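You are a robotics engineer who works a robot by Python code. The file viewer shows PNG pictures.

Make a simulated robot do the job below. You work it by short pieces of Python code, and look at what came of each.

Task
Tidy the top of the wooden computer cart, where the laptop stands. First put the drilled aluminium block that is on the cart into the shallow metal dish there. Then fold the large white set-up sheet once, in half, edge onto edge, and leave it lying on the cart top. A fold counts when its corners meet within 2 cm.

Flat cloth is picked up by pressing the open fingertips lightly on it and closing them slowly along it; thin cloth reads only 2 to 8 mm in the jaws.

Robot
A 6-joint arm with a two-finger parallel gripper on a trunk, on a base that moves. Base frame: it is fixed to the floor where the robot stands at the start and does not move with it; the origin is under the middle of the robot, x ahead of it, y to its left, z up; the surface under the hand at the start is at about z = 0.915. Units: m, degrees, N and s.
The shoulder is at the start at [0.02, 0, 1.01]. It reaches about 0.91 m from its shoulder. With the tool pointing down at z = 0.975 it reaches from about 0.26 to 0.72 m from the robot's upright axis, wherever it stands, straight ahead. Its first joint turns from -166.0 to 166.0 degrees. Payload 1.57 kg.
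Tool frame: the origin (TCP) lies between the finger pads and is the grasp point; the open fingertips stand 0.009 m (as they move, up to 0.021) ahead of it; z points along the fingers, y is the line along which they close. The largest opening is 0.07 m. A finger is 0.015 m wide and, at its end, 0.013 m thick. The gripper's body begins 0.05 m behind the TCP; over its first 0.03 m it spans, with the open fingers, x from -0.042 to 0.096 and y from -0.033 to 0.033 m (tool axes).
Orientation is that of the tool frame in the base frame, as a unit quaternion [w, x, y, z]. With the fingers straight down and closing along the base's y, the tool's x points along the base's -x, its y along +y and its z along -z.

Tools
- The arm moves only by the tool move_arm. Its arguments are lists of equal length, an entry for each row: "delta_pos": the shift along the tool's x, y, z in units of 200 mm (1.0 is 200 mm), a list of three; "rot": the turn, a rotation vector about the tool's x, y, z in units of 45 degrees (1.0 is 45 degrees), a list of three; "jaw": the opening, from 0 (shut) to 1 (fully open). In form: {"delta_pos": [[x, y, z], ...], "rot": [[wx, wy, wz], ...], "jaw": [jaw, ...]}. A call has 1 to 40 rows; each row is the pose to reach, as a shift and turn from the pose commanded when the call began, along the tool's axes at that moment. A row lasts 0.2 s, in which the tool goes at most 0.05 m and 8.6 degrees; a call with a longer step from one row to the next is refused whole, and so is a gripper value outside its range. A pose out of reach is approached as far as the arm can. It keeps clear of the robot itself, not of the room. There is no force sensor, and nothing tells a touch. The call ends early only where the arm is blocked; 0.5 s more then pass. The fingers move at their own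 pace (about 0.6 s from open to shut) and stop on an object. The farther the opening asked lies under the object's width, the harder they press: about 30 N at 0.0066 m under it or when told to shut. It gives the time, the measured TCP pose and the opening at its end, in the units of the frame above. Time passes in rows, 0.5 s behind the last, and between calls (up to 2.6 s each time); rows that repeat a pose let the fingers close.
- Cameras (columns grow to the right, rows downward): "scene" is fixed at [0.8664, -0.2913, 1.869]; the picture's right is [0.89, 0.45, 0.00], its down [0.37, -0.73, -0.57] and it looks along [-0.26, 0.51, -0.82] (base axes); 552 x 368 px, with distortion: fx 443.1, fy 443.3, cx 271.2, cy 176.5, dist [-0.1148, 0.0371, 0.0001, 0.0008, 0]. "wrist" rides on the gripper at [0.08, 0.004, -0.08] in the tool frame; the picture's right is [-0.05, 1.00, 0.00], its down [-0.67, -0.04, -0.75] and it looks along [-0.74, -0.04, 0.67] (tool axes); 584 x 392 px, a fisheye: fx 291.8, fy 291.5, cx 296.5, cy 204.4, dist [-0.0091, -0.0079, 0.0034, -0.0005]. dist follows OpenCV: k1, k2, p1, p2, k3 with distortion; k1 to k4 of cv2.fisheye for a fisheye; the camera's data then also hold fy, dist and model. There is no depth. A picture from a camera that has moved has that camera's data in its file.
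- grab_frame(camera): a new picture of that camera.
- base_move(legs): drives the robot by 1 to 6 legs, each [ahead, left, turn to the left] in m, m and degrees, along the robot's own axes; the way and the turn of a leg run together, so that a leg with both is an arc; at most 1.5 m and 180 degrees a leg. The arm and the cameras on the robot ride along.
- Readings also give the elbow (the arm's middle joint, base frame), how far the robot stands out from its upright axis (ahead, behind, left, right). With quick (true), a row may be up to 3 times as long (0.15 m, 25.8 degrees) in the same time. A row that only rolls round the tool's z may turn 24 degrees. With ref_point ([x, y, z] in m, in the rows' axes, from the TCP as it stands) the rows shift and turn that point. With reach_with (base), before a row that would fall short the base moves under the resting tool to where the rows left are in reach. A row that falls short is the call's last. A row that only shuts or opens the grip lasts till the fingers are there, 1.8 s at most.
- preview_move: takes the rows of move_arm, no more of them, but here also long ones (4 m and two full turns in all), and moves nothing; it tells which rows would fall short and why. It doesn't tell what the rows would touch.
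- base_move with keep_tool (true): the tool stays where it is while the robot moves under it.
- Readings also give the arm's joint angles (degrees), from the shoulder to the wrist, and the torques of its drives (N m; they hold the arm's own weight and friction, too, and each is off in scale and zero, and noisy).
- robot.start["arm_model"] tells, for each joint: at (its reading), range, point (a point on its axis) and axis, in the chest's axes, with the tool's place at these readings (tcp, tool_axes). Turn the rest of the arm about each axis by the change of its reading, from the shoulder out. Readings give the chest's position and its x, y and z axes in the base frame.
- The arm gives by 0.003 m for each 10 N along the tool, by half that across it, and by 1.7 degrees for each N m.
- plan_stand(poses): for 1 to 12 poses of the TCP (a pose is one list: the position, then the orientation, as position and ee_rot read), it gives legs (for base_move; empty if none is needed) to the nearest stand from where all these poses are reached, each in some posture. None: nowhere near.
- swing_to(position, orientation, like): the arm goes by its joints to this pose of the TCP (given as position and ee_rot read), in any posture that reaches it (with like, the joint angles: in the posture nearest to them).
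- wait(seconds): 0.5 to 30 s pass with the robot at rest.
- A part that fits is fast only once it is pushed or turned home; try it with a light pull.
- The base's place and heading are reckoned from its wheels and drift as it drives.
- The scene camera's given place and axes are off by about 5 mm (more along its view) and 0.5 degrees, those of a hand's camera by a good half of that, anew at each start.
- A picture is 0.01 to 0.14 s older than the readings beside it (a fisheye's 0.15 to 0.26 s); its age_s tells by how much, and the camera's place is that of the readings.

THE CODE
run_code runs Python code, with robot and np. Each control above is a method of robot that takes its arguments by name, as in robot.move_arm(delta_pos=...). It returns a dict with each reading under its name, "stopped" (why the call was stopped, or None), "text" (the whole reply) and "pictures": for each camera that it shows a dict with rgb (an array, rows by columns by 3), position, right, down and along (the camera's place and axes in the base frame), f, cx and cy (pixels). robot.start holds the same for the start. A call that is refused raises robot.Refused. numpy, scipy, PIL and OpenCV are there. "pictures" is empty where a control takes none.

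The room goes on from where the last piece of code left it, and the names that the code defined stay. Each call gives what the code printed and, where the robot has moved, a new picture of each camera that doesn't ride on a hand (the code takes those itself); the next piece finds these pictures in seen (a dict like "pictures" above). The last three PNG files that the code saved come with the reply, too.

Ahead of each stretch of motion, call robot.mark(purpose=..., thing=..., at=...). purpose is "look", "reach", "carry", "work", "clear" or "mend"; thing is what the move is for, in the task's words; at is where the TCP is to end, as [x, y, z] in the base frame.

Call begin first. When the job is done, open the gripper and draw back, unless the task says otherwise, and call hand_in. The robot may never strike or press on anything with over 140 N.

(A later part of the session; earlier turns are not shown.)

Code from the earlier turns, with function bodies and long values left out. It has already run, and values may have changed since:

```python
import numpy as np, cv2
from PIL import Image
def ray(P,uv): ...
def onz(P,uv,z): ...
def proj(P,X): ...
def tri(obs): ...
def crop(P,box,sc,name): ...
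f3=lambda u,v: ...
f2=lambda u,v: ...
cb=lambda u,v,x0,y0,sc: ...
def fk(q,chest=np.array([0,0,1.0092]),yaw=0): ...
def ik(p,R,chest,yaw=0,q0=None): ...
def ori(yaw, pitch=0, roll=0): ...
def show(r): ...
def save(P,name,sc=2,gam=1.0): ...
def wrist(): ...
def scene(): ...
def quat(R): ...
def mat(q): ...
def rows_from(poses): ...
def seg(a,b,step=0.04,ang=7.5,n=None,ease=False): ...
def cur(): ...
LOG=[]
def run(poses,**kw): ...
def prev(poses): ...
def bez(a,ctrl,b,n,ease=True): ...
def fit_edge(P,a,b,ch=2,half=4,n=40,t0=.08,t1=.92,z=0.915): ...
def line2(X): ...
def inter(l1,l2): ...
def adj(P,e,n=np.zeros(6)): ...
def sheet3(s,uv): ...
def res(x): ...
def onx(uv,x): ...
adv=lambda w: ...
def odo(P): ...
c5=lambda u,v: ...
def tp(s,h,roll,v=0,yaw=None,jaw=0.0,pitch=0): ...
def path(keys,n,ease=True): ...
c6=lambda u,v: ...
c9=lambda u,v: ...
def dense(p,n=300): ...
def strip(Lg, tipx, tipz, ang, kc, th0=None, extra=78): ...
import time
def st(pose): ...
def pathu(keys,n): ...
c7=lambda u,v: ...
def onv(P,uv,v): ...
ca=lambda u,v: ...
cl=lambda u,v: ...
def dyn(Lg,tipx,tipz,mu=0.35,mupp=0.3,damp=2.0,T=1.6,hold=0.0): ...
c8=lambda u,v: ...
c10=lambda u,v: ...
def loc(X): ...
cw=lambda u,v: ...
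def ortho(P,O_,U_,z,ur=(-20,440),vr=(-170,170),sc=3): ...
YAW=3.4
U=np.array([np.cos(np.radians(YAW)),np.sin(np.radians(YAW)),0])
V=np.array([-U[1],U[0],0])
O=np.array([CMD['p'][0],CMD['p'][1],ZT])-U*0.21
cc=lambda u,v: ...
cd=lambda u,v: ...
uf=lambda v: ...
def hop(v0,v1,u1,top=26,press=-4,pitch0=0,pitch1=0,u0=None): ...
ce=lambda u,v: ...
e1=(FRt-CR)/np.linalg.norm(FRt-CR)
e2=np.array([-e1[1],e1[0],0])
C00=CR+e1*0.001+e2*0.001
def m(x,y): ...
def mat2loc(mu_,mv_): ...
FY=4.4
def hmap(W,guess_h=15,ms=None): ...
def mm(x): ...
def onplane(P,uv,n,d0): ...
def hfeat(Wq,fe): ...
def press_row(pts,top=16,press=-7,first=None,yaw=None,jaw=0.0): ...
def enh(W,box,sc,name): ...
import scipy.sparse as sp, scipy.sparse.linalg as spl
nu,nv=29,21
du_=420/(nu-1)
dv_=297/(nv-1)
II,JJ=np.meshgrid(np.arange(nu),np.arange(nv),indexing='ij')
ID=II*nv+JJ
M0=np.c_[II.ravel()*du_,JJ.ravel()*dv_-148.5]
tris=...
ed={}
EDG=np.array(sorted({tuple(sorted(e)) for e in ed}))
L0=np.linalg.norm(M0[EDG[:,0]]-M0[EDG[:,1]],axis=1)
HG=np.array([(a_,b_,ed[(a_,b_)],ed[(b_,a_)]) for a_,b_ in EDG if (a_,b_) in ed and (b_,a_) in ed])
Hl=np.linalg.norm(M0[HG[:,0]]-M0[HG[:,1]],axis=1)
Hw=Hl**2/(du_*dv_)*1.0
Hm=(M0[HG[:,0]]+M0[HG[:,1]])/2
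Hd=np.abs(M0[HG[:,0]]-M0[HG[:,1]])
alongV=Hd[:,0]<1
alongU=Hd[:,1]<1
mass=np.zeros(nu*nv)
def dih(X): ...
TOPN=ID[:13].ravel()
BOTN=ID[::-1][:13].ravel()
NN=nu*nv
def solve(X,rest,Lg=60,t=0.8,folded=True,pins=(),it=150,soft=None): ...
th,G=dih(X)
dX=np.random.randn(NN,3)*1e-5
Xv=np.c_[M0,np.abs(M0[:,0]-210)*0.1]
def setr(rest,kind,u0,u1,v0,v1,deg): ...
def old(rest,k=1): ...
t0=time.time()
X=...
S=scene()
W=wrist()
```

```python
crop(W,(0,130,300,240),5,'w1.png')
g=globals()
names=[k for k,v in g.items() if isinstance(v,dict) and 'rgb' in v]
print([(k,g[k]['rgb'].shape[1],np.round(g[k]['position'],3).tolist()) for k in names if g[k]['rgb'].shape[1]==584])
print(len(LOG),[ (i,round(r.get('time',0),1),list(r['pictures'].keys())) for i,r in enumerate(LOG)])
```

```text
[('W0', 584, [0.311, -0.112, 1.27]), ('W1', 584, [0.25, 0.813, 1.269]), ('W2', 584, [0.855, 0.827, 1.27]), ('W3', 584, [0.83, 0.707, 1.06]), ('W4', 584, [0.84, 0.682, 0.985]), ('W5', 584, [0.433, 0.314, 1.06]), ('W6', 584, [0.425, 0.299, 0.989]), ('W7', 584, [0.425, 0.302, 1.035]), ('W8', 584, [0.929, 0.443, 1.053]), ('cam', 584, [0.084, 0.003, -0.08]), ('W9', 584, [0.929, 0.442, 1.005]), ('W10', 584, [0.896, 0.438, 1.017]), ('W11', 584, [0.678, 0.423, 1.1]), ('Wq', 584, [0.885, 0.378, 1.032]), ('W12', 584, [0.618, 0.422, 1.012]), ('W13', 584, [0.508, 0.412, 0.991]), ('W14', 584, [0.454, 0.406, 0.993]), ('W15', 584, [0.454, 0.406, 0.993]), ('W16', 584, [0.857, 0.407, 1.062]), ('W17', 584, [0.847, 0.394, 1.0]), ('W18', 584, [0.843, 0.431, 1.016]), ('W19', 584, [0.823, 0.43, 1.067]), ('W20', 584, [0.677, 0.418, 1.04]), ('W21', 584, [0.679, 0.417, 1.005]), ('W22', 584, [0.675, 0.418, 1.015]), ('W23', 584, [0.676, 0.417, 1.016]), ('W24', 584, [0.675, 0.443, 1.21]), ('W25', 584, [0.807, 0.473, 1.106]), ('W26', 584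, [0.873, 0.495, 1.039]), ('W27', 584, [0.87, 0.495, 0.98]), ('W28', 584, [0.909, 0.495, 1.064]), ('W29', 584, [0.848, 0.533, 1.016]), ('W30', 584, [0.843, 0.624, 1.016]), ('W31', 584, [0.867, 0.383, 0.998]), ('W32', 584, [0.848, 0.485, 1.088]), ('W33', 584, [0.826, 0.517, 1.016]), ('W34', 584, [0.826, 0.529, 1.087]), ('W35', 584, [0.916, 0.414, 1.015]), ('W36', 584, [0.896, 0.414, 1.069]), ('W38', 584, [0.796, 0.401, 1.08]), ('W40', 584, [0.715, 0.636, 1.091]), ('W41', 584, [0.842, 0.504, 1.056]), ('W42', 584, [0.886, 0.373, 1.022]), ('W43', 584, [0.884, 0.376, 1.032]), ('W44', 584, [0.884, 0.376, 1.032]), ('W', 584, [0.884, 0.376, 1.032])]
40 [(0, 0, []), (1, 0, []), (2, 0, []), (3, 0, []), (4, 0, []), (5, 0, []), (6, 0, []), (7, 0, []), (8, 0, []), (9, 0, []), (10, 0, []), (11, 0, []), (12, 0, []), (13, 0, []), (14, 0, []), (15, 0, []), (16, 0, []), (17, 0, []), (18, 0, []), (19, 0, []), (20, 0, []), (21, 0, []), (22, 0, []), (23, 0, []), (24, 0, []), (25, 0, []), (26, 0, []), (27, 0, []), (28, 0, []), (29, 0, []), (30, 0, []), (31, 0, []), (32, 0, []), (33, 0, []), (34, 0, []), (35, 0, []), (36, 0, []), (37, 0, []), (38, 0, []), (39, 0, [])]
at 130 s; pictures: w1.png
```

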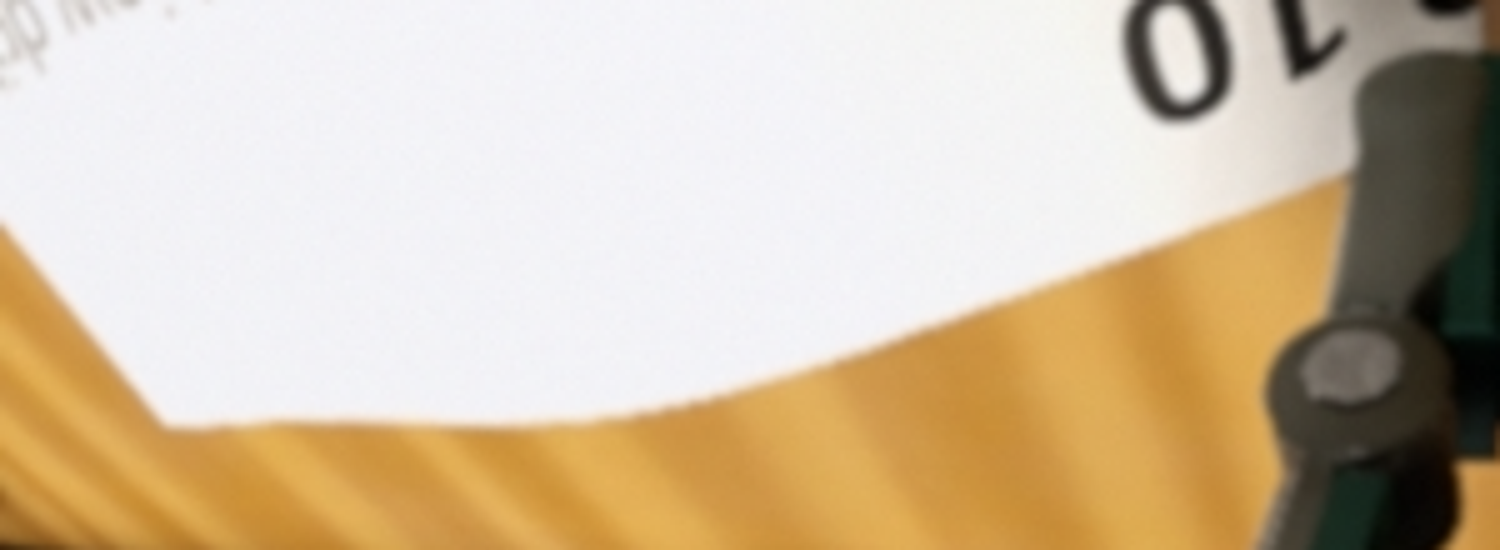

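```python
def mont(keys,name,cols=3,gam=2.0):
    ims=[]
    for k in keys:
        im=((g[k]['rgb']/255.)**gam*255).astype(np.uint8).copy()
        cv2.putText(im,k,(5,25),0,0.8,(255,0,0),2);ims.append(im)
    while len(ims)%cols: ims.append(np.zeros_like(ims[0]))
    Image.fromarray(np.vstack([np.hstack(ims[i:i+cols]) for i in range(0,len(ims),cols)])).save(name)
import cv2
mont(['W9','W10','W11','W12','W14','W16','W17','W18','W19'],'m1.png')
mont(['W20','W21','W22','W24','W25','W26','W28','W29','W30'],'m2.png')
mont(['W31','W32','W33','W34','W36','W38','W40','W41','W42'],'m3.png')
```

```text
at 130 s; pictures: m1.png, m2.png, m3.png
```

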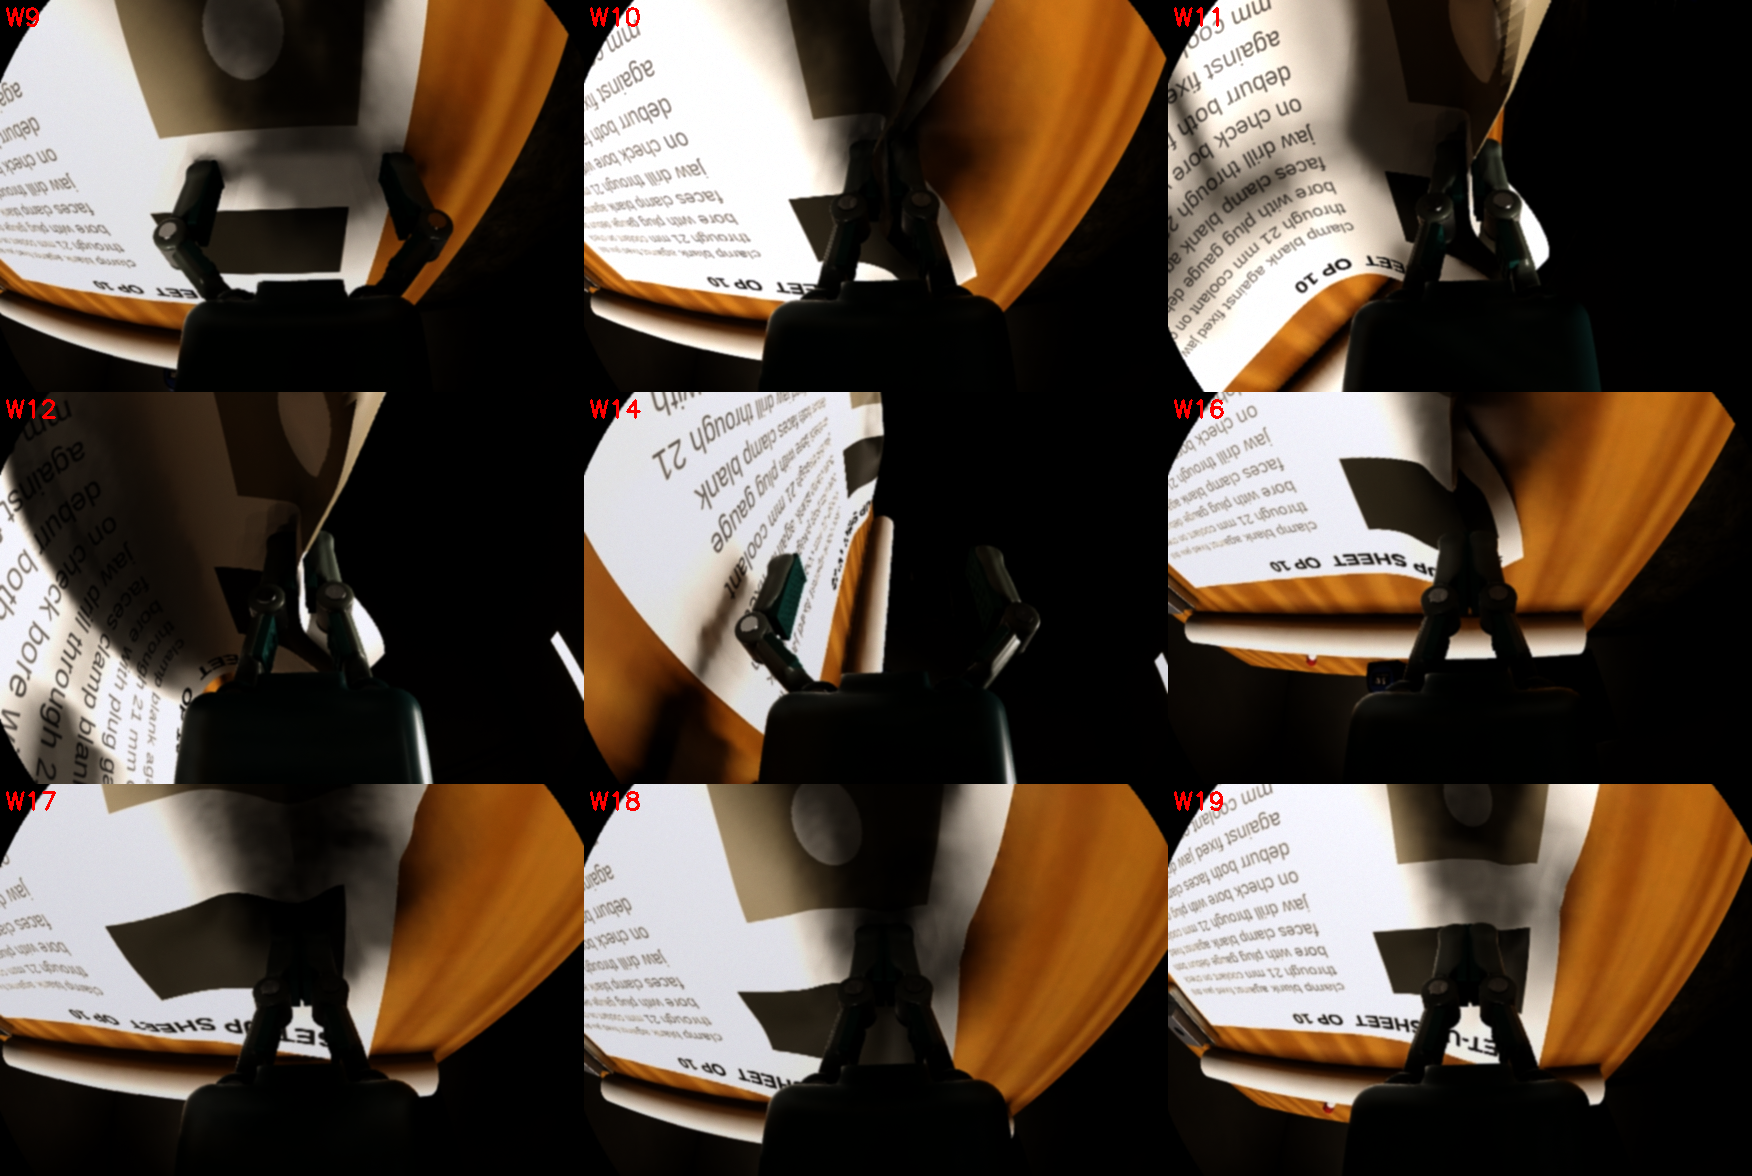

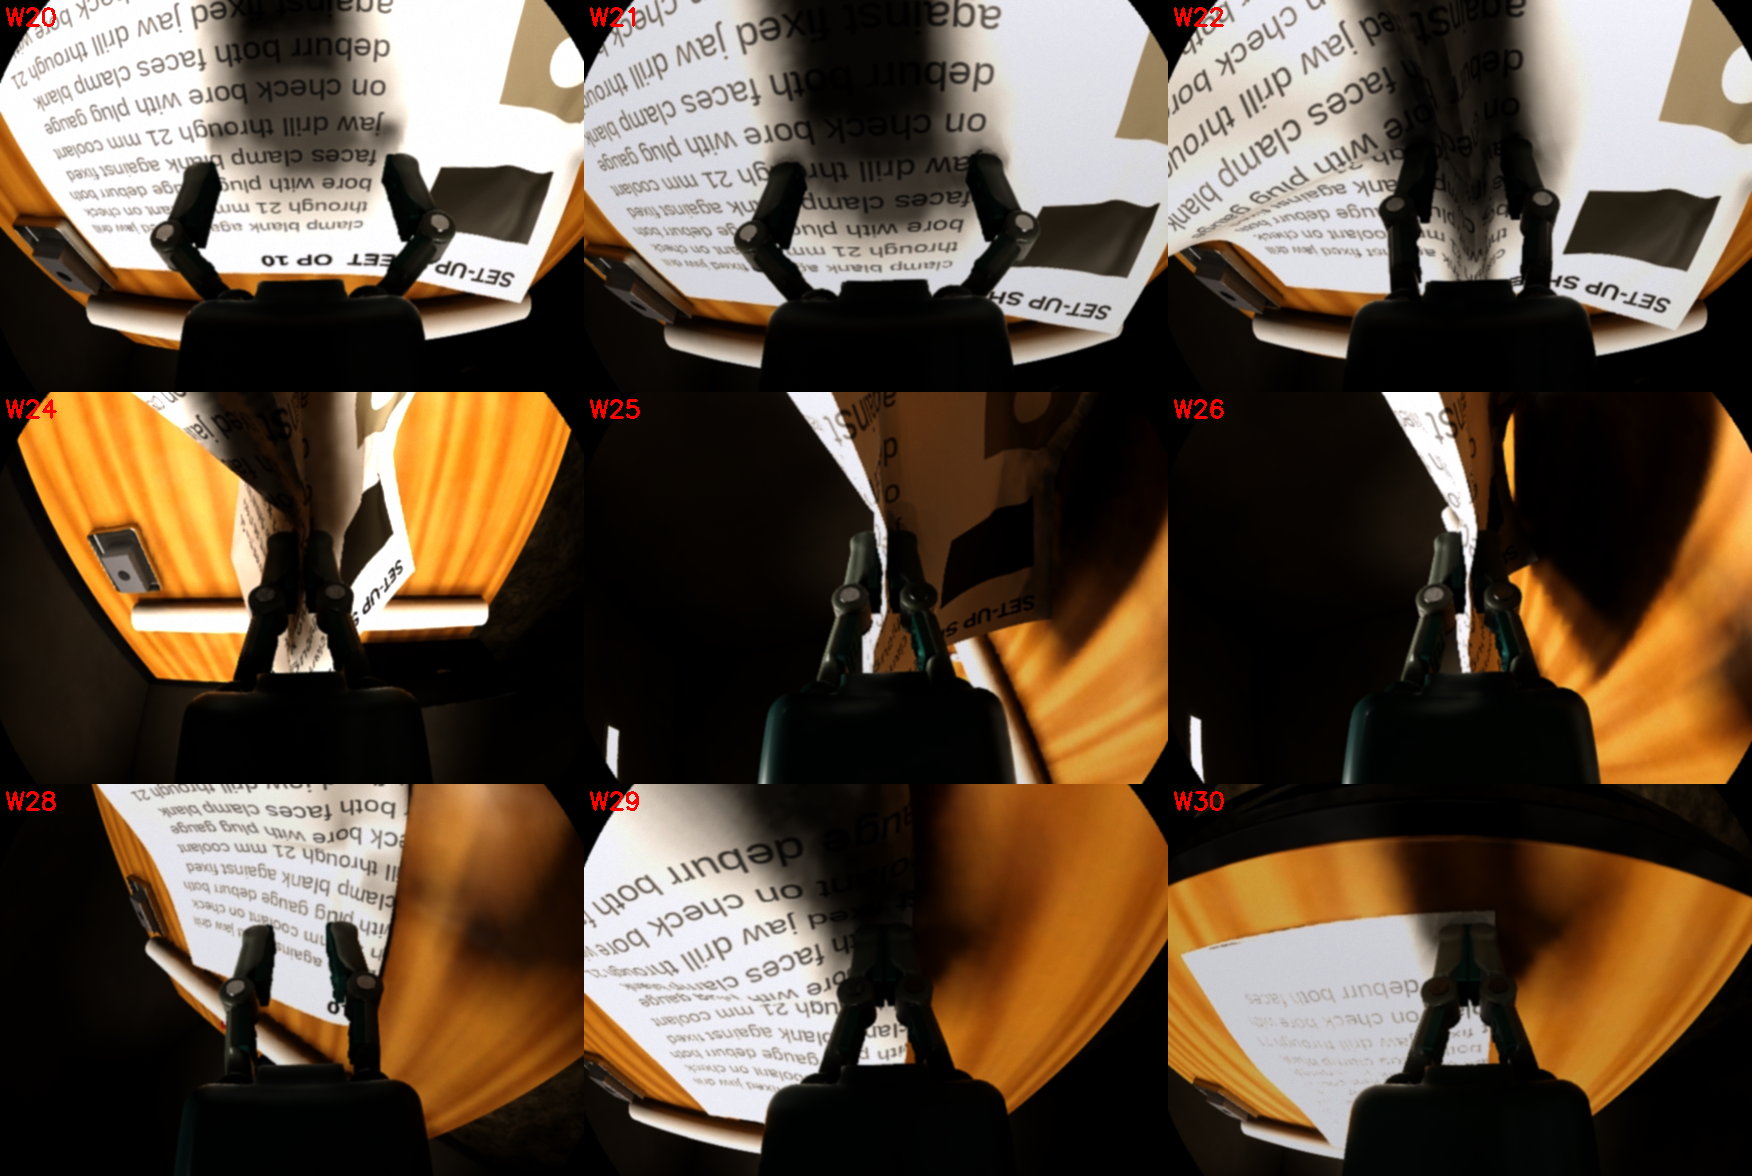

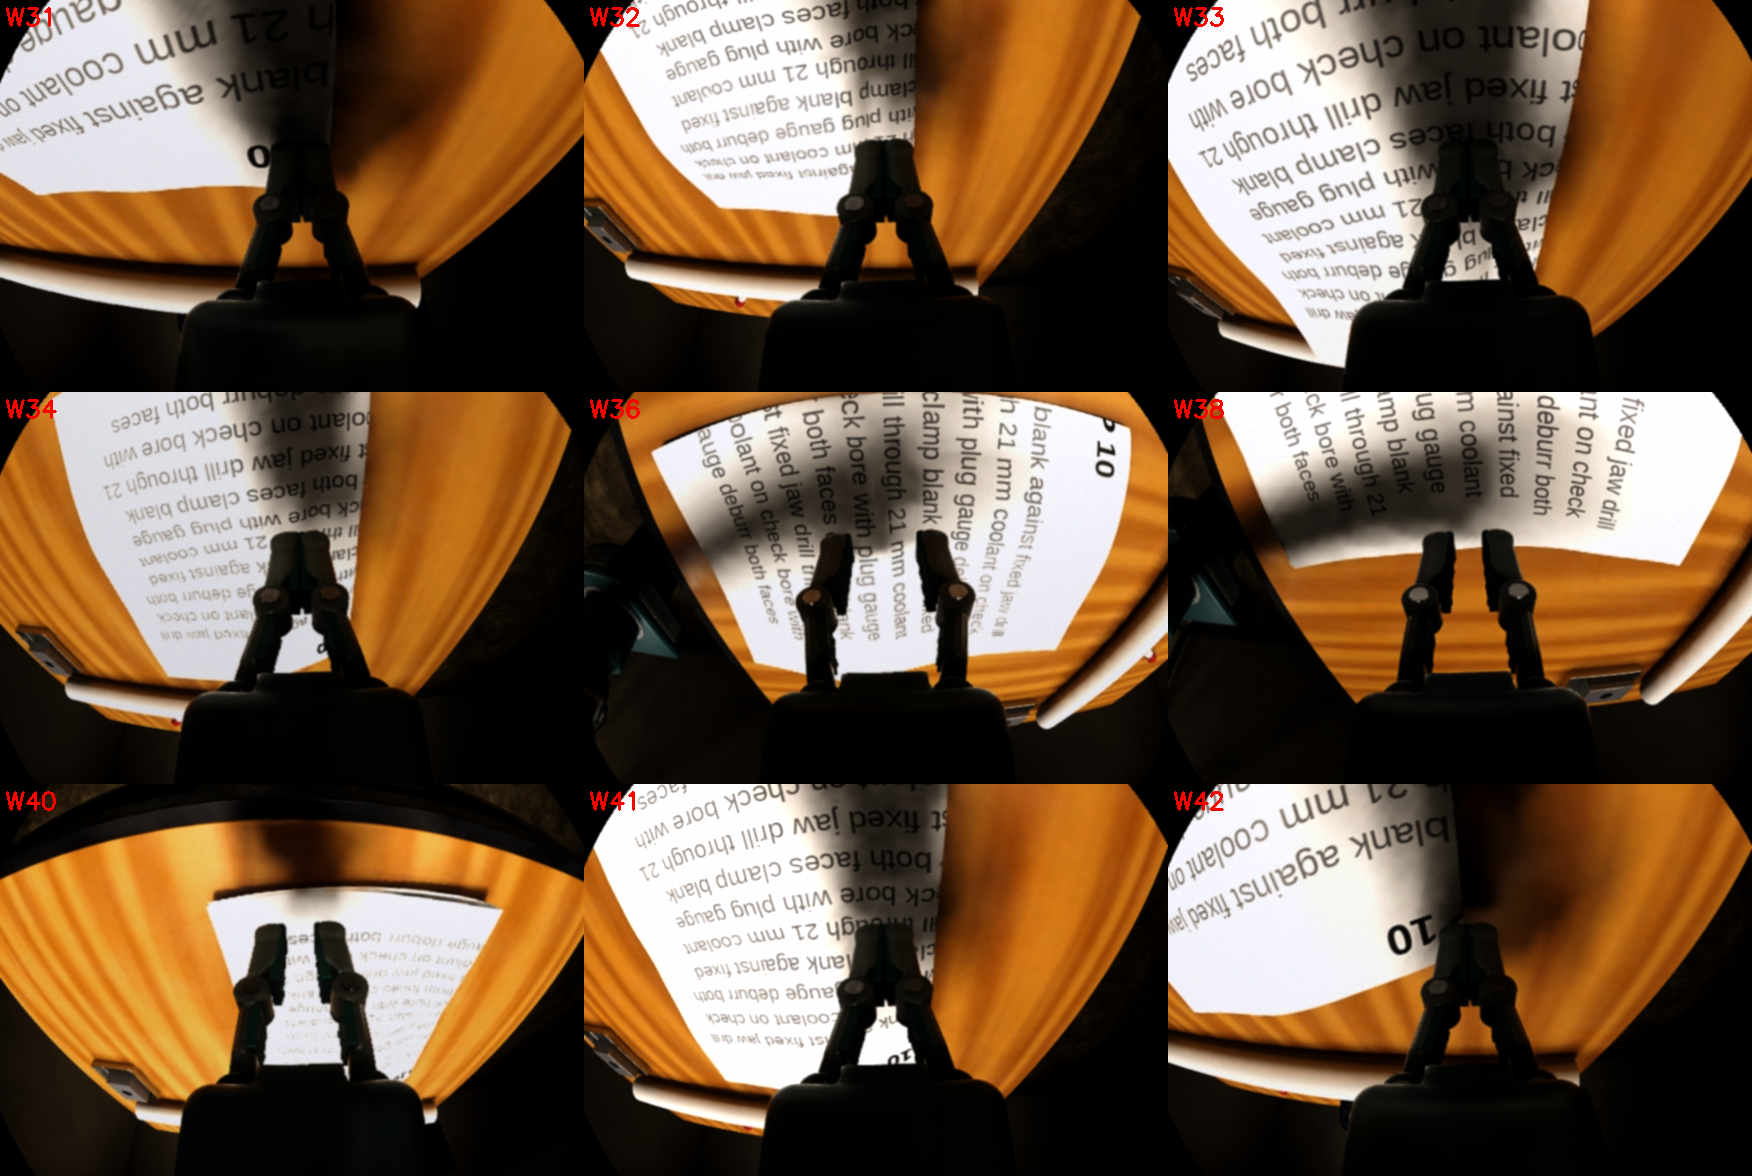

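```python
import time,os
print(ID.shape,M0.shape,M0[[0,1,-1]],HG.shape,Hw[:5],mass[:3],mass.sum(),len(TOPN),M0[TOPN[:2]],M0[BOTN[:2]],os.cpu_count())
print(M0[HG[:6]].round(0)[:,:,:2].tolist())
try:
    import numba;print('numba')
except Exception as e: print(e)
try:
    import matplotlib;print('mpl')
except Exception as e: print(e)
print([k for k in g if k.startswith('X') or k.startswith('rest')])
```

```text
(29, 21) (609, 2) [[   0.   -148.5 ]
 [   0.   -133.65]
 [ 420.    148.5 ]] (1632, 4) [2.0001 1.0101 2.0001 1.0101 2.0001] [ 74.25  74.25 148.5 ] 124740.0 273 [[   0.   -148.5 ]
 [   0.   -133.65]] [[ 420.   -148.5 ]
 [ 420.   -133.65]] 2
[[[0.0, -148.0], [15.0, -134.0], [0.0, -134.0], [15.0, -148.0]], [[0.0, -134.0], [15.0, -134.0], [0.0, -119.0], [0.0, -148.0]], [[0.0, -119.0], [15.0, -134.0], [15.0, -119.0], [0.0, -134.0]], [[0.0, -119.0], [15.0, -119.0], [15.0, -104.0], [15.0, -134.0]], [[0.0, -119.0], [15.0, -104.0], [0.0, -104.0], [15.0, -119.0]], [[0.0, -104.0], [15.0, -104.0], [0.0, -89.0], [0.0, -119.0]]]
No module named 'numba'
No module named 'matplotlib'
['X', 'Xp', 'Xv']
at 130 s; pictures: none, as the robot has not moved
```

```python
def X_init(asym=0.):
    u,v=M0[:,0],M0[:,1];x=np.where(u<=210,u,420-u)
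    z=np.where(u<210,0.5+6*np.sin(np.pi*u/210)**1+asym*np.maximum(-v/148,0)*np.minimum((210-u)/90,1),0.)
    return np.c_[x,v,z].astype(float)
def rep(X,full=False):
    t=lambda i,j:X[ID[i,j]]
    s='R top %.0f bot %.0f gap %.0f | L top %.0f bot %.0f gap %.0f | fold R %.0f C %.0f L %.0f | Rmid %.0f Lmid %.0f Cmid %.0f openC %.0f'%(t(0,0)[2],t(28,0)[2],np.linalg.norm(t(0,0)-t(28,0)),t(0,20)[2],t(28,20)[2],np.linalg.norm(t(0,20)-t(28,20)),t(14,0)[2],t(14,10)[2],t(14,20)[2],t(8,0)[2],t(8,20)[2],t(8,10)[2],t(0,10)[2])
    if full:
        s+='\ntop\n'+str(X[ID[0:15:2,::2],2].round(0).astype(int))+'\nbot\n'+str(X[ID[28:13:-2,::2],2].round(0).astype(int))
    return s
def base(al=30):
    r=np.zeros(len(HG));return setr(r,'V',210,210,-150,150,-(180-al))
th,_=dih(X_init());print(np.degrees(th[alongV&(abs(Hm[:,0]-210)<1)])[:4])
t0=time.time()
for Lg in (60,90):
    X1=solve(X_init(5),base(30),Lg=Lg);print(Lg,rep(X1),time.time()-t0)
    r=base(30);setr(r,'V',180,180,-60,30,20);setr(r,'V',240,240,-45,45,20)
    X1=solve(X1,r,Lg=Lg);print(Lg,'valleys',rep(X1),time.time()-t0)
    X1=solve(X1,old(r.copy(),0.5),Lg=Lg);print(Lg,'old',rep(X1),time.time()-t0)
```

```text
[-173.025 -173.025 -173.025 -173.025]
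60 R top 0 bot -0 gap 0 | L top 0 bot -0 gap 0 | fold R 2 C 2 L 2 | Rmid 0 Lmid 0 Cmid 0 openC 0 0.6372458934783936
60 valleys R top 0 bot -0 gap 0 | L top 0 bot -0 gap 0 | fold R 2 C 2 L 2 | Rmid 0 Lmid 0 Cmid 0 openC 0 1.1456975936889648
60 old R top 0 bot -0 gap 0 | L top 0 bot -0 gap 0 | fold R 2 C 2 L 2 | Rmid 0 Lmid 0 Cmid 0 openC 1 1.5456187725067139
90 R top 0 bot -0 gap 0 | L top 0 bot -0 gap 0 | fold R 4 C 4 L 4 | Rmid 4 Lmid 4 Cmid 4 openC 0 1.9795081615447998
90 valleys R top 0 bot -0 gap 0 | L top 0 bot -0 gap 1 | fold R 3 C 3 L 3 | Rmid 4 Lmid 4 Cmid 5 openC 0 2.774942636489868
90 old R top 0 bot -0 gap 0 | L top 0 bot -0 gap 1 | fold R 3 C 3 L 3 | Rmid 4 Lmid 4 Cmid 5 openC 1 3.416130304336548
at 130 s; pictures: none, as the robot has not moved
```

```python
def mk(al,uv,vv,bv,ko,buv=0):
    r=base(al);setr(r,'V',180,180,-60,15,vv);setr(r,'U',120,180,14.85,14.85,uv);setr(r,'V',240,240,-30,30,bv);setr(r,'U',240,285,14.85,14.85,buv);return old(r,ko)
t0=time.time()
for Lg in (90,110,135):
  for al in (30,45):
    for uv,vv,bv,ko in ((25,25,20,0.6),(45,35,20,1)):
        X1=solve(X_init(25),mk(al,uv,vv,bv,ko),Lg=Lg,t=0.6);print(Lg,al,uv,vv,bv,ko,rep(X1),round(time.time()-t0))
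```

```text
90 30 25 25 20 0.6 R top 0 bot -0 gap 0 | L top 0 bot -0 gap 0 | fold R 5 C 4 L 4 | Rmid 4 Lmid 4 Cmid 3 openC 1 1
90 30 45 35 20 1 R top 4 bot 3 gap 0 | L top 3 bot 3 gap 0 | fold R 5 C 3 L 5 | Rmid 7 Lmid 6 Cmid 4 openC 5 3
90 45 25 25 20 0.6 R top 0 bot -0 gap 0 | L top 0 bot -0 gap 0 | fold R 8 C 8 L 8 | Rmid 9 Lmid 8 Cmid 7 openC 1 4
90 45 45 35 20 1 R top 3 bot 2 gap 1 | L top 2 bot 2 gap 1 | fold R 9 C 8 L 8 | Rmid 11 Lmid 10 Cmid 7 openC 5 6
110 30 25 25 20 0.6 R top 2 bot 1 gap 0 | L top 1 bot 1 gap 0 | fold R 6 C 5 L 6 | Rmid 8 Lmid 7 Cmid 6 openC 2 7
110 30 45 35 20 1 R top 10 bot 6 gap 4 | L top 5 bot 5 gap 1 | fold R 6 C 4 L 6 | Rmid 14 Lmid 10 Cmid 7 openC 7 23
110 45 25 25 20 0.6 R top 1 bot 1 gap 1 | L top 1 bot 1 gap 1 | fold R 9 C 9 L 9 | Rmid 16 Lmid 16 Cmid 17 openC 3 25
110 45 45 35 20 1 R top 12 bot 7 gap 5 | L top 11 bot 7 gap 4 | fold R 12 C 10 L 11 | Rmid 19 Lmid 17 Cmid 13 openC 9 41
135 30 25 25 20 0.6 R top 4 bot 4 gap 0 | L top 4 bot 4 gap 0 | fold R 7 C 6 L 6 | Rmid 14 Lmid 13 Cmid 14 openC 6 43
135 30 45 35 20 1 R top 19 bot 9 gap 10 | L top 14 bot 8 gap 5 | fold R 7 C 7 L 9 | Rmid 20 Lmid 16 Cmid 11 openC 12 50
135 45 25 25 20 0.6 R top 10 bot 5 gap 5 | L top 10 bot 5 gap 5 | fold R 12 C 12 L 11 | Rmid 24 Lmid 24 Cmid 25 openC 12 51
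135 45 45 35 20 1 R top 41 bot 10 gap 31 | L top 37 bot 10 gap 27 | fold R 12 C 11 L 12 | Rmid 33 Lmid 29 Cmid 24 openC 33 53
at 130 s; pictures: none, as the robot has not moved
```

```python
import scipy.linalg as sla
key=np.lexsort((M0[:,0]>210,M0[:,1].round(1),np.abs(M0[:,0]-210).round(1)));PERM=np.empty(NN,int);PERM[key]=np.arange(NN)
DOF=(PERM[:,None]*3+np.arange(3))
BW=int(max((PERM[HG].max(1)-PERM[HG].min(1)).max(),np.abs(PERM[TOPN]-PERM[BOTN]).max())*3+2);N3=NN*3
def _idx(nodes):
    d=DOF[nodes].reshape(len(nodes),-1);i=d[:,:,None];j=d[:,None,:];m=(i>=j)
    return ((i-j)*N3+j+0*i)[m],m,d
IE,ME,DE=_idx(EDG);IH,MH,DH=_idx(HG)
zt,zb=DOF[TOPN,2],DOF[BOTN,2];IC=np.abs(zt-zb)*N3+np.minimum(zt,zb)
def solve2(X,rest,Lg=135,y=35,t=0.7,pins=None,it=80,soft=None,tol=0.02,lam=30.,folded=True):
    # pins: (nodes, targets(n,3), weights(n,3)); z target is an upper bound
    B=Lg**3;Ke=12*B/t**2*0.6;Kb=B*Hw*(1 if soft is None else soft);Kc=2e4;yy=np.radians(y)*np.ones(len(HG))
    if pins is None:pins=(np.zeros(0,int),np.zeros((0,3)),np.zeros((0,3)))
    pn,pt,pw=pins
    def parts(X):
        e=X[EDG[:,0]]-X[EDG[:,1]];l=np.linalg.norm(e,axis=1);th,G=dih(X);a=(th-rest+np.pi)%(2*np.pi)-np.pi
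        c1=np.minimum(X[:,2],0);c2=np.minimum(X[TOPN,2]-X[BOTN,2]-0.3,0)*folded;c3=X[pn]-pt;c3[:,2]=np.maximum(c3[:,2],0)
        ac=np.clip(a,-yy,yy)
        En=0.5*Ke*((l-L0)**2).sum()+(Kb*(ac*(a-ac/2)+0.01*(a-ac)**2)).sum()+0.5*Kc*(c1@c1+c2@c2)+0.5*(pw*c3**2).sum()+mass@X[:,2]
        return En,e/l[:,None],l,a,ac,G,c1,c2,c3
    Pq=parts(X)
    for k in range(it):
        En,u,l,a,ac,G,c1,c2,c3=Pq
        Je=np.c_[u,-u];Gh=G.reshape(-1,12);wgt=np.where(np.abs(a)>yy,0.5*yy/np.maximum(np.abs(a),1e-9),1)
        gv=np.bincount(DE.ravel(),(Je*(Ke*(l-L0))[:,None]).ravel(),N3)+np.bincount(DH.ravel(),(Gh*(Kb*(ac+0.02*(a-ac)))[:,None]).ravel(),N3)
        gv[DOF[:,2]]+=mass+Kc*c1;gv[zt]+=Kc*c2;gv[zb]-=Kc*c2;gv[DOF[pn]]+=pw*c3
        ab=np.bincount(IE,(Ke*Je[:,:,None]*Je[:,None,:])[ME],(BW+1)*N3)+np.bincount(IH,((Kb*wgt)[:,None,None]*Gh[:,:,None]*Gh[:,None,:])[MH],(BW+1)*N3)
        a2=Kc*(c2<0);ab[IC]-=a2;ab[zt]+=a2;ab[zb]+=a2;ab[DOF[:,2]]+=Kc*(c1<0);w3=pw.copy();w3[:,2]*=c3[:,2]>0;ab[DOF[pn]]+=w3
        ab=ab.reshape(BW+1,N3);ok=False
        for _ in range(10):
            A=ab.copy();A[0]+=lam;cf=sla.cholesky_banded(A,lower=True,overwrite_ab=True,check_finite=False)
            d=-sla.cho_solve_banded((cf,True),gv,check_finite=False)[DOF]
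            for s_ in (1,0.4):
                Xn=X+s_*d;lin=l+s_*(u*(d[EDG[:,0]]-d[EDG[:,1]])).sum(1)
                for _2 in range(2):
                    ln=np.linalg.norm(Xn[EDG[:,0]]-Xn[EDG[:,1]],axis=1)
                    Xn=Xn-sla.cho_solve_banded((cf,True),np.bincount(DE.ravel(),(Je*(Ke*(ln-lin))[:,None]).ravel(),N3),check_finite=False)[DOF]
                Pn=parts(Xn)
                if Pn[0]<En:ok=True;break
            if ok:
                lam=max(lam/3,0.3) if s_==1 else lam*1.3;break
            lam*=5
        if not ok:break
        mv_=np.abs(Xn-X).max();X=Xn;Pq=Pn
        if mv_<tol and lam<40:break
    solve2.k=k
    return X,rest+(Pq[3]-Pq[4])*0.98
t0=time.time();X1,r1=solve2(X_init(25),mk(40,45,35,20,1),y=40);print(rep(X1,True),solve2.k,time.time()-t0,BW)
```

```text
R top 21 bot 10 gap 11 | L top 18 bot 10 gap 8 | fold R 13 C 12 L 13 | Rmid 25 Lmid 21 Cmid 16 openC 15
top
[[21 20 18 17 16 15 14 15 16 17 18]
 [22 20 19 17 16 14 14 15 16 17 19]
 [23 21 20 18 16 14 14 15 17 18 19]
 [24 23 21 19 17 15 15 16 18 19 20]
 [25 23 22 20 18 16 16 18 19 20 21]
 [24 22 21 20 18 16 17 18 19 20 21]
 [20 19 18 16 14 14 16 17 18 19 19]
 [13 13 12 12 12 12 12 12 13 13 13]]
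bot
[[10 10 10 11 14 12 14 11 10 10 10]
 [ 5  4  3  3  5  6  5  3  3  4  5]
 [ 2  1  0  0  1  1  1  0  0  1  2]
 [ 0  0  0  0  1  1  1  0  0  0  0]
 [ 0  0  0  0  0  0  0  0  0  0  0]
 [ 0  0  0  0  0  0  0  0  0  0  0]
 [ 4  4  4  4  4  5  5  4  4  4  4]
 [13 13 12 12 12 12 12 12 13 13 13]] 31 0.7398061752319336 254
at 130 s; pictures: none, as the robot has not moved
```

```python
rng=np.random.default_rng(0)
LO=np.array([110,18,0.5, 0,-75,0, 0,90,150, 0,20, 0.0, -30, -25, 0.6])
HI=np.array([190,55,1.2, 80,-30,45, 70,135,210, 80,60, 1.3, 20, 25, 1.3])
def mk2(p):
    Lg,y,ar,vv,va,vb,uv,ua,ub,bv,bw,ko,buv,kv,asy=p
    r=base(y*ar);s=alongV&(abs(Hm[:,0]-210)<1);r[s]=-np.radians(180-y*ar*(1+(asy-1)*(-Hm[s,1]/148)))
    def tap(x,a,b,w=15):return np.clip(np.minimum(x-a,b-x)/w+0.5,0,1)
    s=alongV&(abs(Hm[:,0]-180)<1);r[s]=np.radians(vv)*tap(Hm[s,1],va,vb,25)
    s=alongU&(abs(Hm[:,1]-14.85)<1)&(Hm[:,0]<210);r[s]=np.radians(uv)*tap(Hm[s,0],ua,ub)
    s=alongV&(abs(Hm[:,0]-240)<1);r[s]=np.radians(bv)*tap(Hm[s,1],-bw,bw,25)
    s=alongU&(abs(Hm[:,1]-14.85)<1)&(Hm[:,0]>210);r[s]=np.radians(buv)*tap(Hm[s,0],210,270)
    old(r,ko*y/35);s=alongU&(abs(Hm[:,1])<1)&(Hm[:,0]>345);r[s]=np.radians(kv)
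    return r
def feat(X):
    z=lambda i,j:X[ID[i,j],2]
    return np.array([z(0,0),z(28,0),z(0,20),z(28,20),z(14,20),z(14,0),z(8,0),z(4,0),z(12,0)-z(14,0),z(8,20)-z(20,20)])
OBS=np.array([34,11,17,14,26,3,35,35,14,5.]);SG=np.array([2,3,3,3,4,3,3,3,2,4.])
POP=[]
def ev(p,X0=None):
    X,r=solve2(X_init(30) if X0 is None else X0,mk2(p),Lg=p[0],y=p[1],it=70,tol=0.05);f=feat(X);c=(((f-OBS)/SG)**2).sum();POP.append((c,p,X,r,f));return c
t0=time.time()
while time.time()-t0<100: ev(LO+(HI-LO)*rng.random(len(LO)))
POP.sort(key=lambda a:a[0]);print(len(POP))
np.set_printoptions(linewidth=200,suppress=True)
for c,p,X,r,f in POP[:8]:print(round(c),p.round(1),f.round(0))
```

```text
186
57 [131.8  34.    0.6  79.3 -50.3   4.4  59.6 109.4 188.1  12.6  35.8   0.6  -5.1  16.    0.9] [37.  5. 11.  4. 16. 10. 30. 36.  6. 16.]
60 [131.2  49.9   0.7  53.9 -49.4  28.3  62.7  97.6 159.    9.8  23.1   0.7 -21.7  15.4   0.6] [35. 10. 20.  9. 19.  5. 25. 32.  7. 26.]
67 [110.8  31.5   0.6  52.2 -62.7  31.6  66.1  95.7 201.9   4.8  35.2   0.6  -5.6  23.8   1.1] [37.  1.  6.  3. 22. 10. 31. 37.  6. 10.]
72 [129.4  36.3   0.8  37.6 -58.8  32.1  57.   96.1 152.4  35.6  60.    0.9   0.5  -2.7   1.2] [27.  9. 15.  8.  9. 11. 27. 28.  7. 16.]
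82 [120.   40.8   0.7  30.8 -67.2  34.3  59.8  96.  181.   31.6  51.6   0.6   6.5   3.3   1.3] [27.  5. 18.  5. 11. 15. 32. 30.  8. 21.]
91 [132.2  44.1   0.9  35.2 -45.5   0.6  11.4 103.2 190.8  56.5  47.2   1.  -26.  -19.7   1.2] [23. 13. 13. 13.  4. 10. 31. 29. 12. 21.]
93 [175.2  21.3   1.1  62.  -66.1  13.3  41.7 106.  194.2  47.4  28.3   0.8 -29.3 -19.4   0.7] [31.  4. 31. 10. 19. 12. 28. 31.  5. 24.]
94 [138.5  39.    0.9  50.1 -71.5  34.6   8.6 120.7 174.1  39.4  46.9   0.5 -27.7  23.2   1. ] [31.  5. 26.  5.  5.  7. 30. 32.  9. 26.]
at 130 s; pictures: none, as the robot has not moved
```

```python
t0=time.time()
while time.time()-t0<200:
    POP.sort(key=lambda a:a[0]);i,j,k=rng.integers(0,14,3);i=min(i,rng.integers(0,14))
    p=POP[i][1]+0.5*(POP[j][1]-POP[k][1])*(rng.random(len(LO))<0.7)+0.05*(HI-LO)*rng.standard_normal(len(LO))
    ev(np.clip(p,LO-0.3*(HI-LO)*(LO!=0),HI+0.3*(HI-LO)),POP[i][2])
POP.sort(key=lambda a:a[0]);print(len(POP))
for c,p,X,r,f in POP[:8]:print(round(c),p.round(1),f.round(0))
print(rep(POP[0][2],True))
```

```text
1012
17 [ 86.   55.1   0.8  95.3 -60.7  53.4  91.  116.7 188.4  42.7  32.3   1.2  11.2  25.2   0.9] [36. 16. 12. 12. 15.  4. 34. 36. 12. 11.]
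17 [ 86.   53.3   0.9 104.  -64.4  42.9  91.  113.4 189.7  62.1  51.8   1.2  12.4  19.2   0.9] [35. 16. 13. 13. 19.  5. 34. 35. 12. 16.]
17 [ 86.   54.8   0.7  92.1 -61.6  53.6  91.  116.  191.6  42.7  39.9   1.2  10.7  24.5   0.9] [35. 15. 12. 11. 15.  4. 34. 35. 12. 10.]
17 [ 86.   54.5   0.8  94.5 -60.9  48.5  87.5 114.9 188.   50.2  47.2   1.2  13.1  22.8   0.9] [35. 15. 12. 12. 16.  5. 35. 36. 12. 13.]
17 [ 86.   55.6   0.9 104.  -62.2  43.1  91.  115.7 186.1  54.8  47.1   1.1  13.7  19.9   0.9] [36. 15. 12. 12. 18.  5. 35. 36. 12. 15.]
17 [ 86.   51.8   0.9  99.7 -61.1  47.3  86.9 114.6 183.6  40.5  38.3   1.2  13.1  22.2   0.9] [34. 15. 11. 11. 15.  6. 35. 35. 12. 11.]
17 [ 86.   52.5   0.9  97.5 -66.6  45.4  91.  114.1 192.2  52.9  48.5   1.2   9.1  21.4   0.9] [36. 16. 13. 13. 17.  5. 35. 36. 12. 14.]
17 [ 86.   51.7   0.9  98.5 -65.4  45.1  89.1 114.1 189.4  53.9  51.7   1.3  11.4  21.9   0.9] [35. 16. 13. 13. 17.  5. 34. 35. 12. 14.]
R top 36 bot 16 gap 21 | L top 12 bot 12 gap 4 | fold R 4 C 7 L 15 | Rmid 34 Lmid 11 Cmid 10 openC 18
top
[[36 31 27 24 21 18 17 14 12 12 12]
 [35 30 26 21 17 14 12 10  9  8  8]
 [36 31 26 20 16 11  8  7  7  7  6]
 [36 31 26 21 16 10  6  7  7  7  8]
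 [34 30 26 21 16 10  9 10 10 11 11]
 [26 24 21 18 14  9  9 12 14 14 15]
 [16 15 10  6  4  4  6 10 15 16 17]
 [ 4  3  3  4  6  7  9 10 12 14 15]]
bot
[[16 15 15 17 21 16 17 14 12 12 12]
 [ 7  6  5  5  8  8  7  3  3  5  6]
 [ 3  1  0  0  2  2  2  0  0  1  2]
 [ 1  0  1  2  2  2  2  2  1  0  1]
 [ 0  0  0  0  0  0  0  1  0  0  0]
 [ 0  0  0  0  0  0  0  0  0  0  0]
 [ 0  0  0  0  2  3  3  2  2  3  3]
 [ 4  3  3  4  6  7  9 10 12 14 15]]
at 130 s; pictures: none, as the robot has not moved
```

```python
def fnodes(mu,mv,rad=11):
    d=np.abs(M0-[mu,mv]).max(1);n=np.where((d<=rad)&(M0[:,0]<=210))[0]
    return n if len(n) else np.array([d.argmin()])
def mpress(X,r,p,pts,close=None,release=True,steps=3):
    ns=[fnodes(*q) for q in pts];n=np.concatenate(ns);z0=X[n,2].copy();kw=dict(Lg=p[0],y=p[1],it=60,tol=0.05)
    for s in np.arange(1,steps+1)/steps:
        T=X[n].copy();T[:,2]=z0.max()*(1-s)+0.4;X,r=solve2(X,r,pins=(n,T,np.tile([0,0,1e6],(len(n),1))),**kw)
    if close:
        d=np.array(pts[1],float)-pts[0];d/=np.linalg.norm(d);sg=np.r_[np.ones(len(ns[0])),-np.ones(len(ns[1]))];T0=X[n].copy();T0[:,2]=0.4
        mid=np.mean(pts,0);X=X.copy();X[TOPN,2]+=1.0*np.exp(-(((M0[TOPN]-mid)@d)/15)**2)
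        for c in list(np.linspace(0,1,6)[1:]**2*close):
            T=T0.copy();T[:,:2]+=sg[:,None]*d*c/2;X,r=solve2(X,r,pins=(n,T,np.tile([1e6,1e6,1e6],(len(n),1))),**kw)
    mpress.held=X
    if release:
        z0=0.4
        for zz in (5,15):
            T=X[n].copy();T[:,2]=zz;X,r=solve2(X,r,pins=(n,T,np.tile([0,0,1e6],(len(n),1))),**kw)
        X,r=solve2(X,r,**dict(kw,it=120,tol=0.02))
    return X,r
c,p,X0,r0,f=POP[0];t0=time.time()
print('start',rep(X0))
X,r=X0,r0
for mv in (-52,-22,8,37):
    X,r=mpress(X,r,p,[(157,mv),(202,mv)]);print('V straddle',mv,rep(X),round(time.time()-t0))
for mu in (172,142,120):
    X,r=mpress(X,r,p,[(mu,-7),(mu,37)]);print('U straddle',mu,rep(X),round(time.time()-t0))
for cl in (6,12,20):
    X,r=mpress(X0,r0,p,[(8,-141),(55,-96)],close=cl);print('corner pinch',cl,rep(X),round(time.time()-t0))
for cl in (6,12,20):
    X,r=mpress(X0,r0,p,[(68,-135),(142,-135)],close=cl);print('edge pinch',cl,rep(X),round(time.time()-t0))
```

```text
start R top 36 bot 16 gap 21 | L top 12 bot 12 gap 4 | fold R 4 C 7 L 15 | Rmid 34 Lmid 11 Cmid 10 openC 18
V straddle -52 R top 22 bot 11 gap 10 | L top 9 bot 8 gap 1 | fold R 5 C 6 L 7 | Rmid 24 Lmid 17 Cmid 14 openC 15 3
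V straddle -22 R top 27 bot 15 gap 13 | L top 12 bot 12 gap 2 | fold R 5 C 7 L 12 | Rmid 27 Lmid 11 Cmid 10 openC 18 5
V straddle 8 R top 27 bot 15 gap 13 | L top 12 bot 12 gap 2 | fold R 5 C 6 L 13 | Rmid 27 Lmid 11 Cmid 10 openC 18 7
V straddle 37 R top 27 bot 15 gap 12 | L top 12 bot 12 gap 2 | fold R 4 C 6 L 12 | Rmid 27 Lmid 12 Cmid 9 openC 18 9
U straddle 172 R top 26 bot 15 gap 12 | L top 12 bot 12 gap 2 | fold R 4 C 6 L 12 | Rmid 26 Lmid 12 Cmid 9 openC 18 11
U straddle 142 R top 25 bot 15 gap 11 | L top 12 bot 12 gap 2 | fold R 4 C 6 L 12 | Rmid 25 Lmid 11 Cmid 9 openC 18 13
U straddle 120 R top 25 bot 15 gap 10 | L top 12 bot 12 gap 2 | fold R 5 C 6 L 12 | Rmid 25 Lmid 11 Cmid 9 openC 18 15
corner pinch 6 R top 24 bot 12 gap 12 | L top 8 bot 8 gap 1 | fold R 5 C 7 L 7 | Rmid 26 Lmid 16 Cmid 15 openC 15 20
corner pinch 12 R top 24 bot 12 gap 12 | L top 8 bot 8 gap 1 | fold R 5 C 7 L 7 | Rmid 26 Lmid 16 Cmid 15 openC 15 24
corner pinch 20 R top 19 bot 12 gap 7 | L top 8 bot 8 gap 1 | fold R 4 C 7 L 7 | Rmid 26 Lmid 16 Cmid 16 openC 15 28
edge pinch 6 R top 24 bot 12 gap 12 | L top 8 bot 8 gap 1 | fold R 5 C 7 L 7 | Rmid 26 Lmid 15 Cmid 15 openC 15 33
edge pinch 12 R top 25 bot 12 gap 13 | L top 10 bot 10 gap 1 | fold R 5 C 8 L 8 | Rmid 28 Lmid 20 Cmid 16 openC 16 37
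edge pinch 20 R top 24 bot 12 gap 13 | L top 9 bot 9 gap 1 | fold R 5 C 7 L 7 | Rmid 27 Lmid 14 Cmid 15 openC 15 41
at 130 s; pictures: none, as the robot has not moved
```

```python
HIST=[[(198,-40)],[(166,-20),(166,28)],[(73,-18),(73,14)],[(30,-124)]]
def pin0(pts):
    n=np.concatenate([fnodes(*q) for q in pts]);return (n,np.tile([0,0,0.4],(len(n),1)),np.tile([0,0,1e6],(len(n),1)))
POP2=[]
def ev2(p,WS):
    r=mk2(p);out=[];kw=dict(Lg=p[0],y=p[1],it=35,tol=0.08)
    for h,Xw in zip(HIST,WS):
        X,r=solve2(Xw,r,pins=pin0(h),**kw);out.append(X)
    X,r=solve2(WS[-1],r,**dict(kw,it=60,tol=0.04));out.append(X);f=feat(X);c=(((f-OBS)/SG)**2).sum();POP2.append((c,p,X,r,f,out));return c
WS=[]
for h in HIST: mpress(X0,r0,p,h,release=False);WS.append(mpress.held)
WS.append(X0)
LO2=np.array([60,25,0.4, 0,-100,0, 0,70,150, 0,15, 0.0, -60, -40, 0.6]);HI2=np.array([150,90,1.2, 140,-30,60, 140,135,215, 120,70, 1.5, 40, 50, 1.4])
t0=time.time()
for _ in range(25):
    q=POP[rng.integers(0,60)][1].copy();q[0]=rng.uniform(75,125);q[1]=rng.uniform(40,80);ev2(np.clip(q+0.08*(HI2-LO2)*rng.standard_normal(15),LO2,HI2),WS)
def evolve(T,top=12):
    t0=time.time()
    while time.time()-t0<T:
        POP2.sort(key=lambda a:a[0]);i,j,k=rng.integers(0,top,3);i=min(i,rng.integers(0,top))
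        p=POP2[i][1]+0.5*(POP2[j][1]-POP2[k][1])*(rng.random(15)<0.7)+0.05*(HI2-LO2)*rng.standard_normal(15)
        ev2(np.clip(p,LO2,HI2),POP2[i][5])
    POP2.sort(key=lambda a:a[0]);print(len(POP2))
    for a in POP2[:8]:print(round(a[0]),a[1].round(1),a[4].round(0))
evolve(230)
```

```text
190
18 [ 88.7  62.6   0.8 100.5 -65.8  44.6 116.4 121.2 176.4  74.7  48.1   0.9 -11.5  28.8   0.9] [33. 15. 13. 12. 20.  6. 33. 34. 11. 16.]
19 [ 90.   60.9   0.8  92.2 -64.8  45.7 112.9 119.8 179.3  66.4  55.1   1.  -16.   26.3   0.9] [34. 15. 13. 13. 19.  7. 34. 34. 12. 17.]
19 [ 88.   59.7   0.8 120.4 -67.4  37.2  90.6 113.3 177.1  67.4  54.    1.1   1.5  24.6   0.9] [36. 16. 14. 13. 19.  6. 34. 36. 12. 17.]
19 [ 86.2  58.9   0.8 106.2 -69.4  45.8  86.6 115.2 181.1  50.4  51.3   1.1  -7.   19.4   0.9] [36. 17. 14. 14. 15.  5. 34. 35. 12. 13.]
20 [ 92.   58.8   0.7  93.8 -66.3  51.4  88.6 119.3 183.1  64.6  49.8   1.  -12.6  28.1   0.8] [35. 16. 13. 13. 19.  5. 33. 35. 11. 16.]
20 [ 89.5  58.5   0.8 104.9 -66.1  40.2  95.8 118.  190.7  53.4  52.4   1.   -5.9  24.1   1. ] [33. 14. 12. 12. 16.  6. 33. 33. 11. 14.]
21 [ 89.5  60.3   0.8  95.8 -71.6  44.2 115.5 122.6 177.1  77.7  54.7   1.  -15.9  27.2   0.9] [33. 16. 14. 13. 20.  5. 32. 33. 11. 17.]
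21 [ 83.2  65.6   0.8  87.6 -67.4  44.1  98.3 118.8 170.2  69.3  40.5   1.  -11.9  24.6   0.8] [32. 16. 14. 13. 17.  5. 32. 31. 12. 15.]
at 130 s; pictures: none, as the robot has not moved
```

```python
t0=time.time()
for ii in (0,2):
    c,p,X0,r0,f,_=POP2[ii];print('start',rep(X0))
    X,r=X0,r0
    for mv in (-52,-22):
        X,r=mpress(X,r,p,[(157,mv),(202,mv)]);print('V straddle',mv,rep(X),round(time.time()-t0))
    X,r=mpress(X,r,p,[(135,-7),(135,37)]);print('U straddle',rep(X),round(time.time()-t0))
    X,r=mpress(X0,r0,p,[(30,-124)]);print('corner press',rep(X),round(time.time()-t0))
    X,r=mpress(X0,r0,p,[(120,-120)]);print('crest press',rep(X),round(time.time()-t0))
    X,r=mpress(X0,r0,p,[(150,-60)]);print('150,-60 press',rep(X),round(time.time()-t0))
    X,r=mpress(X0,r0,p,[(200,130)]);print('left fold press',rep(X),round(time.time()-t0))
    for cl in (15,25,35):
        X,r=mpress(X0,r0,p,[(8,-141),(55,-96)],close=cl);print('corner pinch',cl,rep(X),round(time.time()-t0))
    for cl in (25,35):
        X,r=mpress(X0,r0,p,[(8,-135),(75,-135)],close=cl);print('edge pinch',cl,rep(X),round(time.time()-t0))
```

```text
start R top 33 bot 15 gap 19 | L top 13 bot 12 gap 6 | fold R 6 C 11 L 20 | Rmid 33 Lmid 17 Cmid 13 openC 18
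V straddle -52 R top 26 bot 14 gap 12 | L top 12 bot 12 gap 1 | fold R 7 C 8 L 9 | Rmid 30 Lmid 23 Cmid 20 openC 17 3
V straddle -22 R top 29 bot 14 gap 15 | L top 13 bot 12 gap 5 | fold R 6 C 10 L 18 | Rmid 30 Lmid 17 Cmid 13 openC 18 5
U straddle R top 22 bot 13 gap 9 | L top 13 bot 12 gap 1 | fold R 6 C 7 L 10 | Rmid 26 Lmid 22 Cmid 18 openC 17 6
corner press R top 33 bot 15 gap 19 | L top 13 bot 12 gap 6 | fold R 6 C 10 L 20 | Rmid 33 Lmid 17 Cmid 13 openC 18 8
crest press R top 24 bot 13 gap 11 | L top 12 bot 12 gap 1 | fold R 6 C 8 L 10 | Rmid 28 Lmid 23 Cmid 19 openC 17 10
150,-60 press R top 27 bot 14 gap 13 | L top 12 bot 12 gap 1 | fold R 8 C 8 L 9 | Rmid 30 Lmid 22 Cmid 20 openC 17 13
left fold press R top 37 bot 15 gap 22 | L top 12 bot 12 gap 5 | fold R 8 C 12 L 19 | Rmid 35 Lmid 16 Cmid 14 openC 18 14
corner pinch 15 R top 24 bot 13 gap 11 | L top 12 bot 12 gap 1 | fold R 6 C 8 L 10 | Rmid 28 Lmid 23 Cmid 19 openC 17 18
corner pinch 25 R top 15 bot 14 gap 3 | L top 12 bot 12 gap 1 | fold R 6 C 7 L 10 | Rmid 28 Lmid 24 Cmid 20 openC 17 22
corner pinch 35 R top 14 bot 13 gap 4 | L top 12 bot 12 gap 1 | fold R 6 C 8 L 10 | Rmid 28 Lmid 23 Cmid 19 openC 17 26
edge pinch 25 R top 22 bot 14 gap 9 | L top 12 bot 12 gap 1 | fold R 6 C 8 L 10 | Rmid 27 Lmid 24 Cmid 20 openC 17 30
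edge pinch 35 R top 23 bot 14 gap 10 | L top 12 bot 11 gap 1 | fold R 6 C 8 L 10 | Rmid 26 Lmid 24 Cmid 20 openC 17 35
start R top 36 bot 16 gap 20 | L top 14 bot 13 gap 6 | fold R 6 C 9 L 19 | Rmid 34 Lmid 17 Cmid 13 openC 19
V straddle -52 R top 25 bot 16 gap 9 | L top 13 bot 13 gap 1 | fold R 8 C 8 L 8 | Rmid 29 Lmid 23 Cmid 20 openC 19 38
V straddle -22 R top 32 bot 16 gap 17 | L top 14 bot 13 gap 5 | fold R 6 C 9 L 18 | Rmid 31 Lmid 17 Cmid 13 openC 19 40
U straddle R top 31 bot 16 gap 16 | L top 14 bot 13 gap 5 | fold R 6 C 9 L 17 | Rmid 31 Lmid 17 Cmid 13 openC 19 41
corner press R top 36 bot 16 gap 20 | L top 14 bot 13 gap 6 | fold R 6 C 9 L 19 | Rmid 34 Lmid 17 Cmid 13 openC 19 43
crest press R top 26 bot 15 gap 11 | L top 14 bot 13 gap 1 | fold R 6 C 7 L 9 | Rmid 29 Lmid 22 Cmid 19 openC 19 46
150,-60 press R top 27 bot 16 gap 12 | L top 13 bot 13 gap 1 | fold R 8 C 8 L 8 | Rmid 31 Lmid 22 Cmid 20 openC 19 48
left fold press R top 40 bot 17 gap 23 | L top 14 bot 13 gap 5 | fold R 8 C 11 L 18 | Rmid 37 Lmid 16 Cmid 14 openC 20 50
corner pinch 15 R top 35 bot 16 gap 20 | L top 14 bot 13 gap 6 | fold R 6 C 9 L 19 | Rmid 34 Lmid 17 Cmid 13 openC 19 53
corner pinch 25 R top 29 bot 17 gap 14 | L top 13 bot 13 gap 6 | fold R 5 C 9 L 19 | Rmid 34 Lmid 17 Cmid 14 openC 19 57
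corner pinch 35 R top 24 bot 16 gap 10 | L top 13 bot 13 gap 6 | fold R 6 C 9 L 19 | Rmid 34 Lmid 17 Cmid 13 openC 19 61
edge pinch 25 R top 23 bot 16 gap 7 | L top 13 bot 13 gap 1 | fold R 6 C 7 L 9 | Rmid 27 Lmid 23 Cmid 20 openC 19 66
edge pinch 35 R top 26 bot 16 gap 10 | L top 13 bot 13 gap 1 | fold R 6 C 7 L 9 | Rmid 26 Lmid 23 Cmid 20 openC 18 71
at 130 s; pictures: none, as the robot has not moved
```

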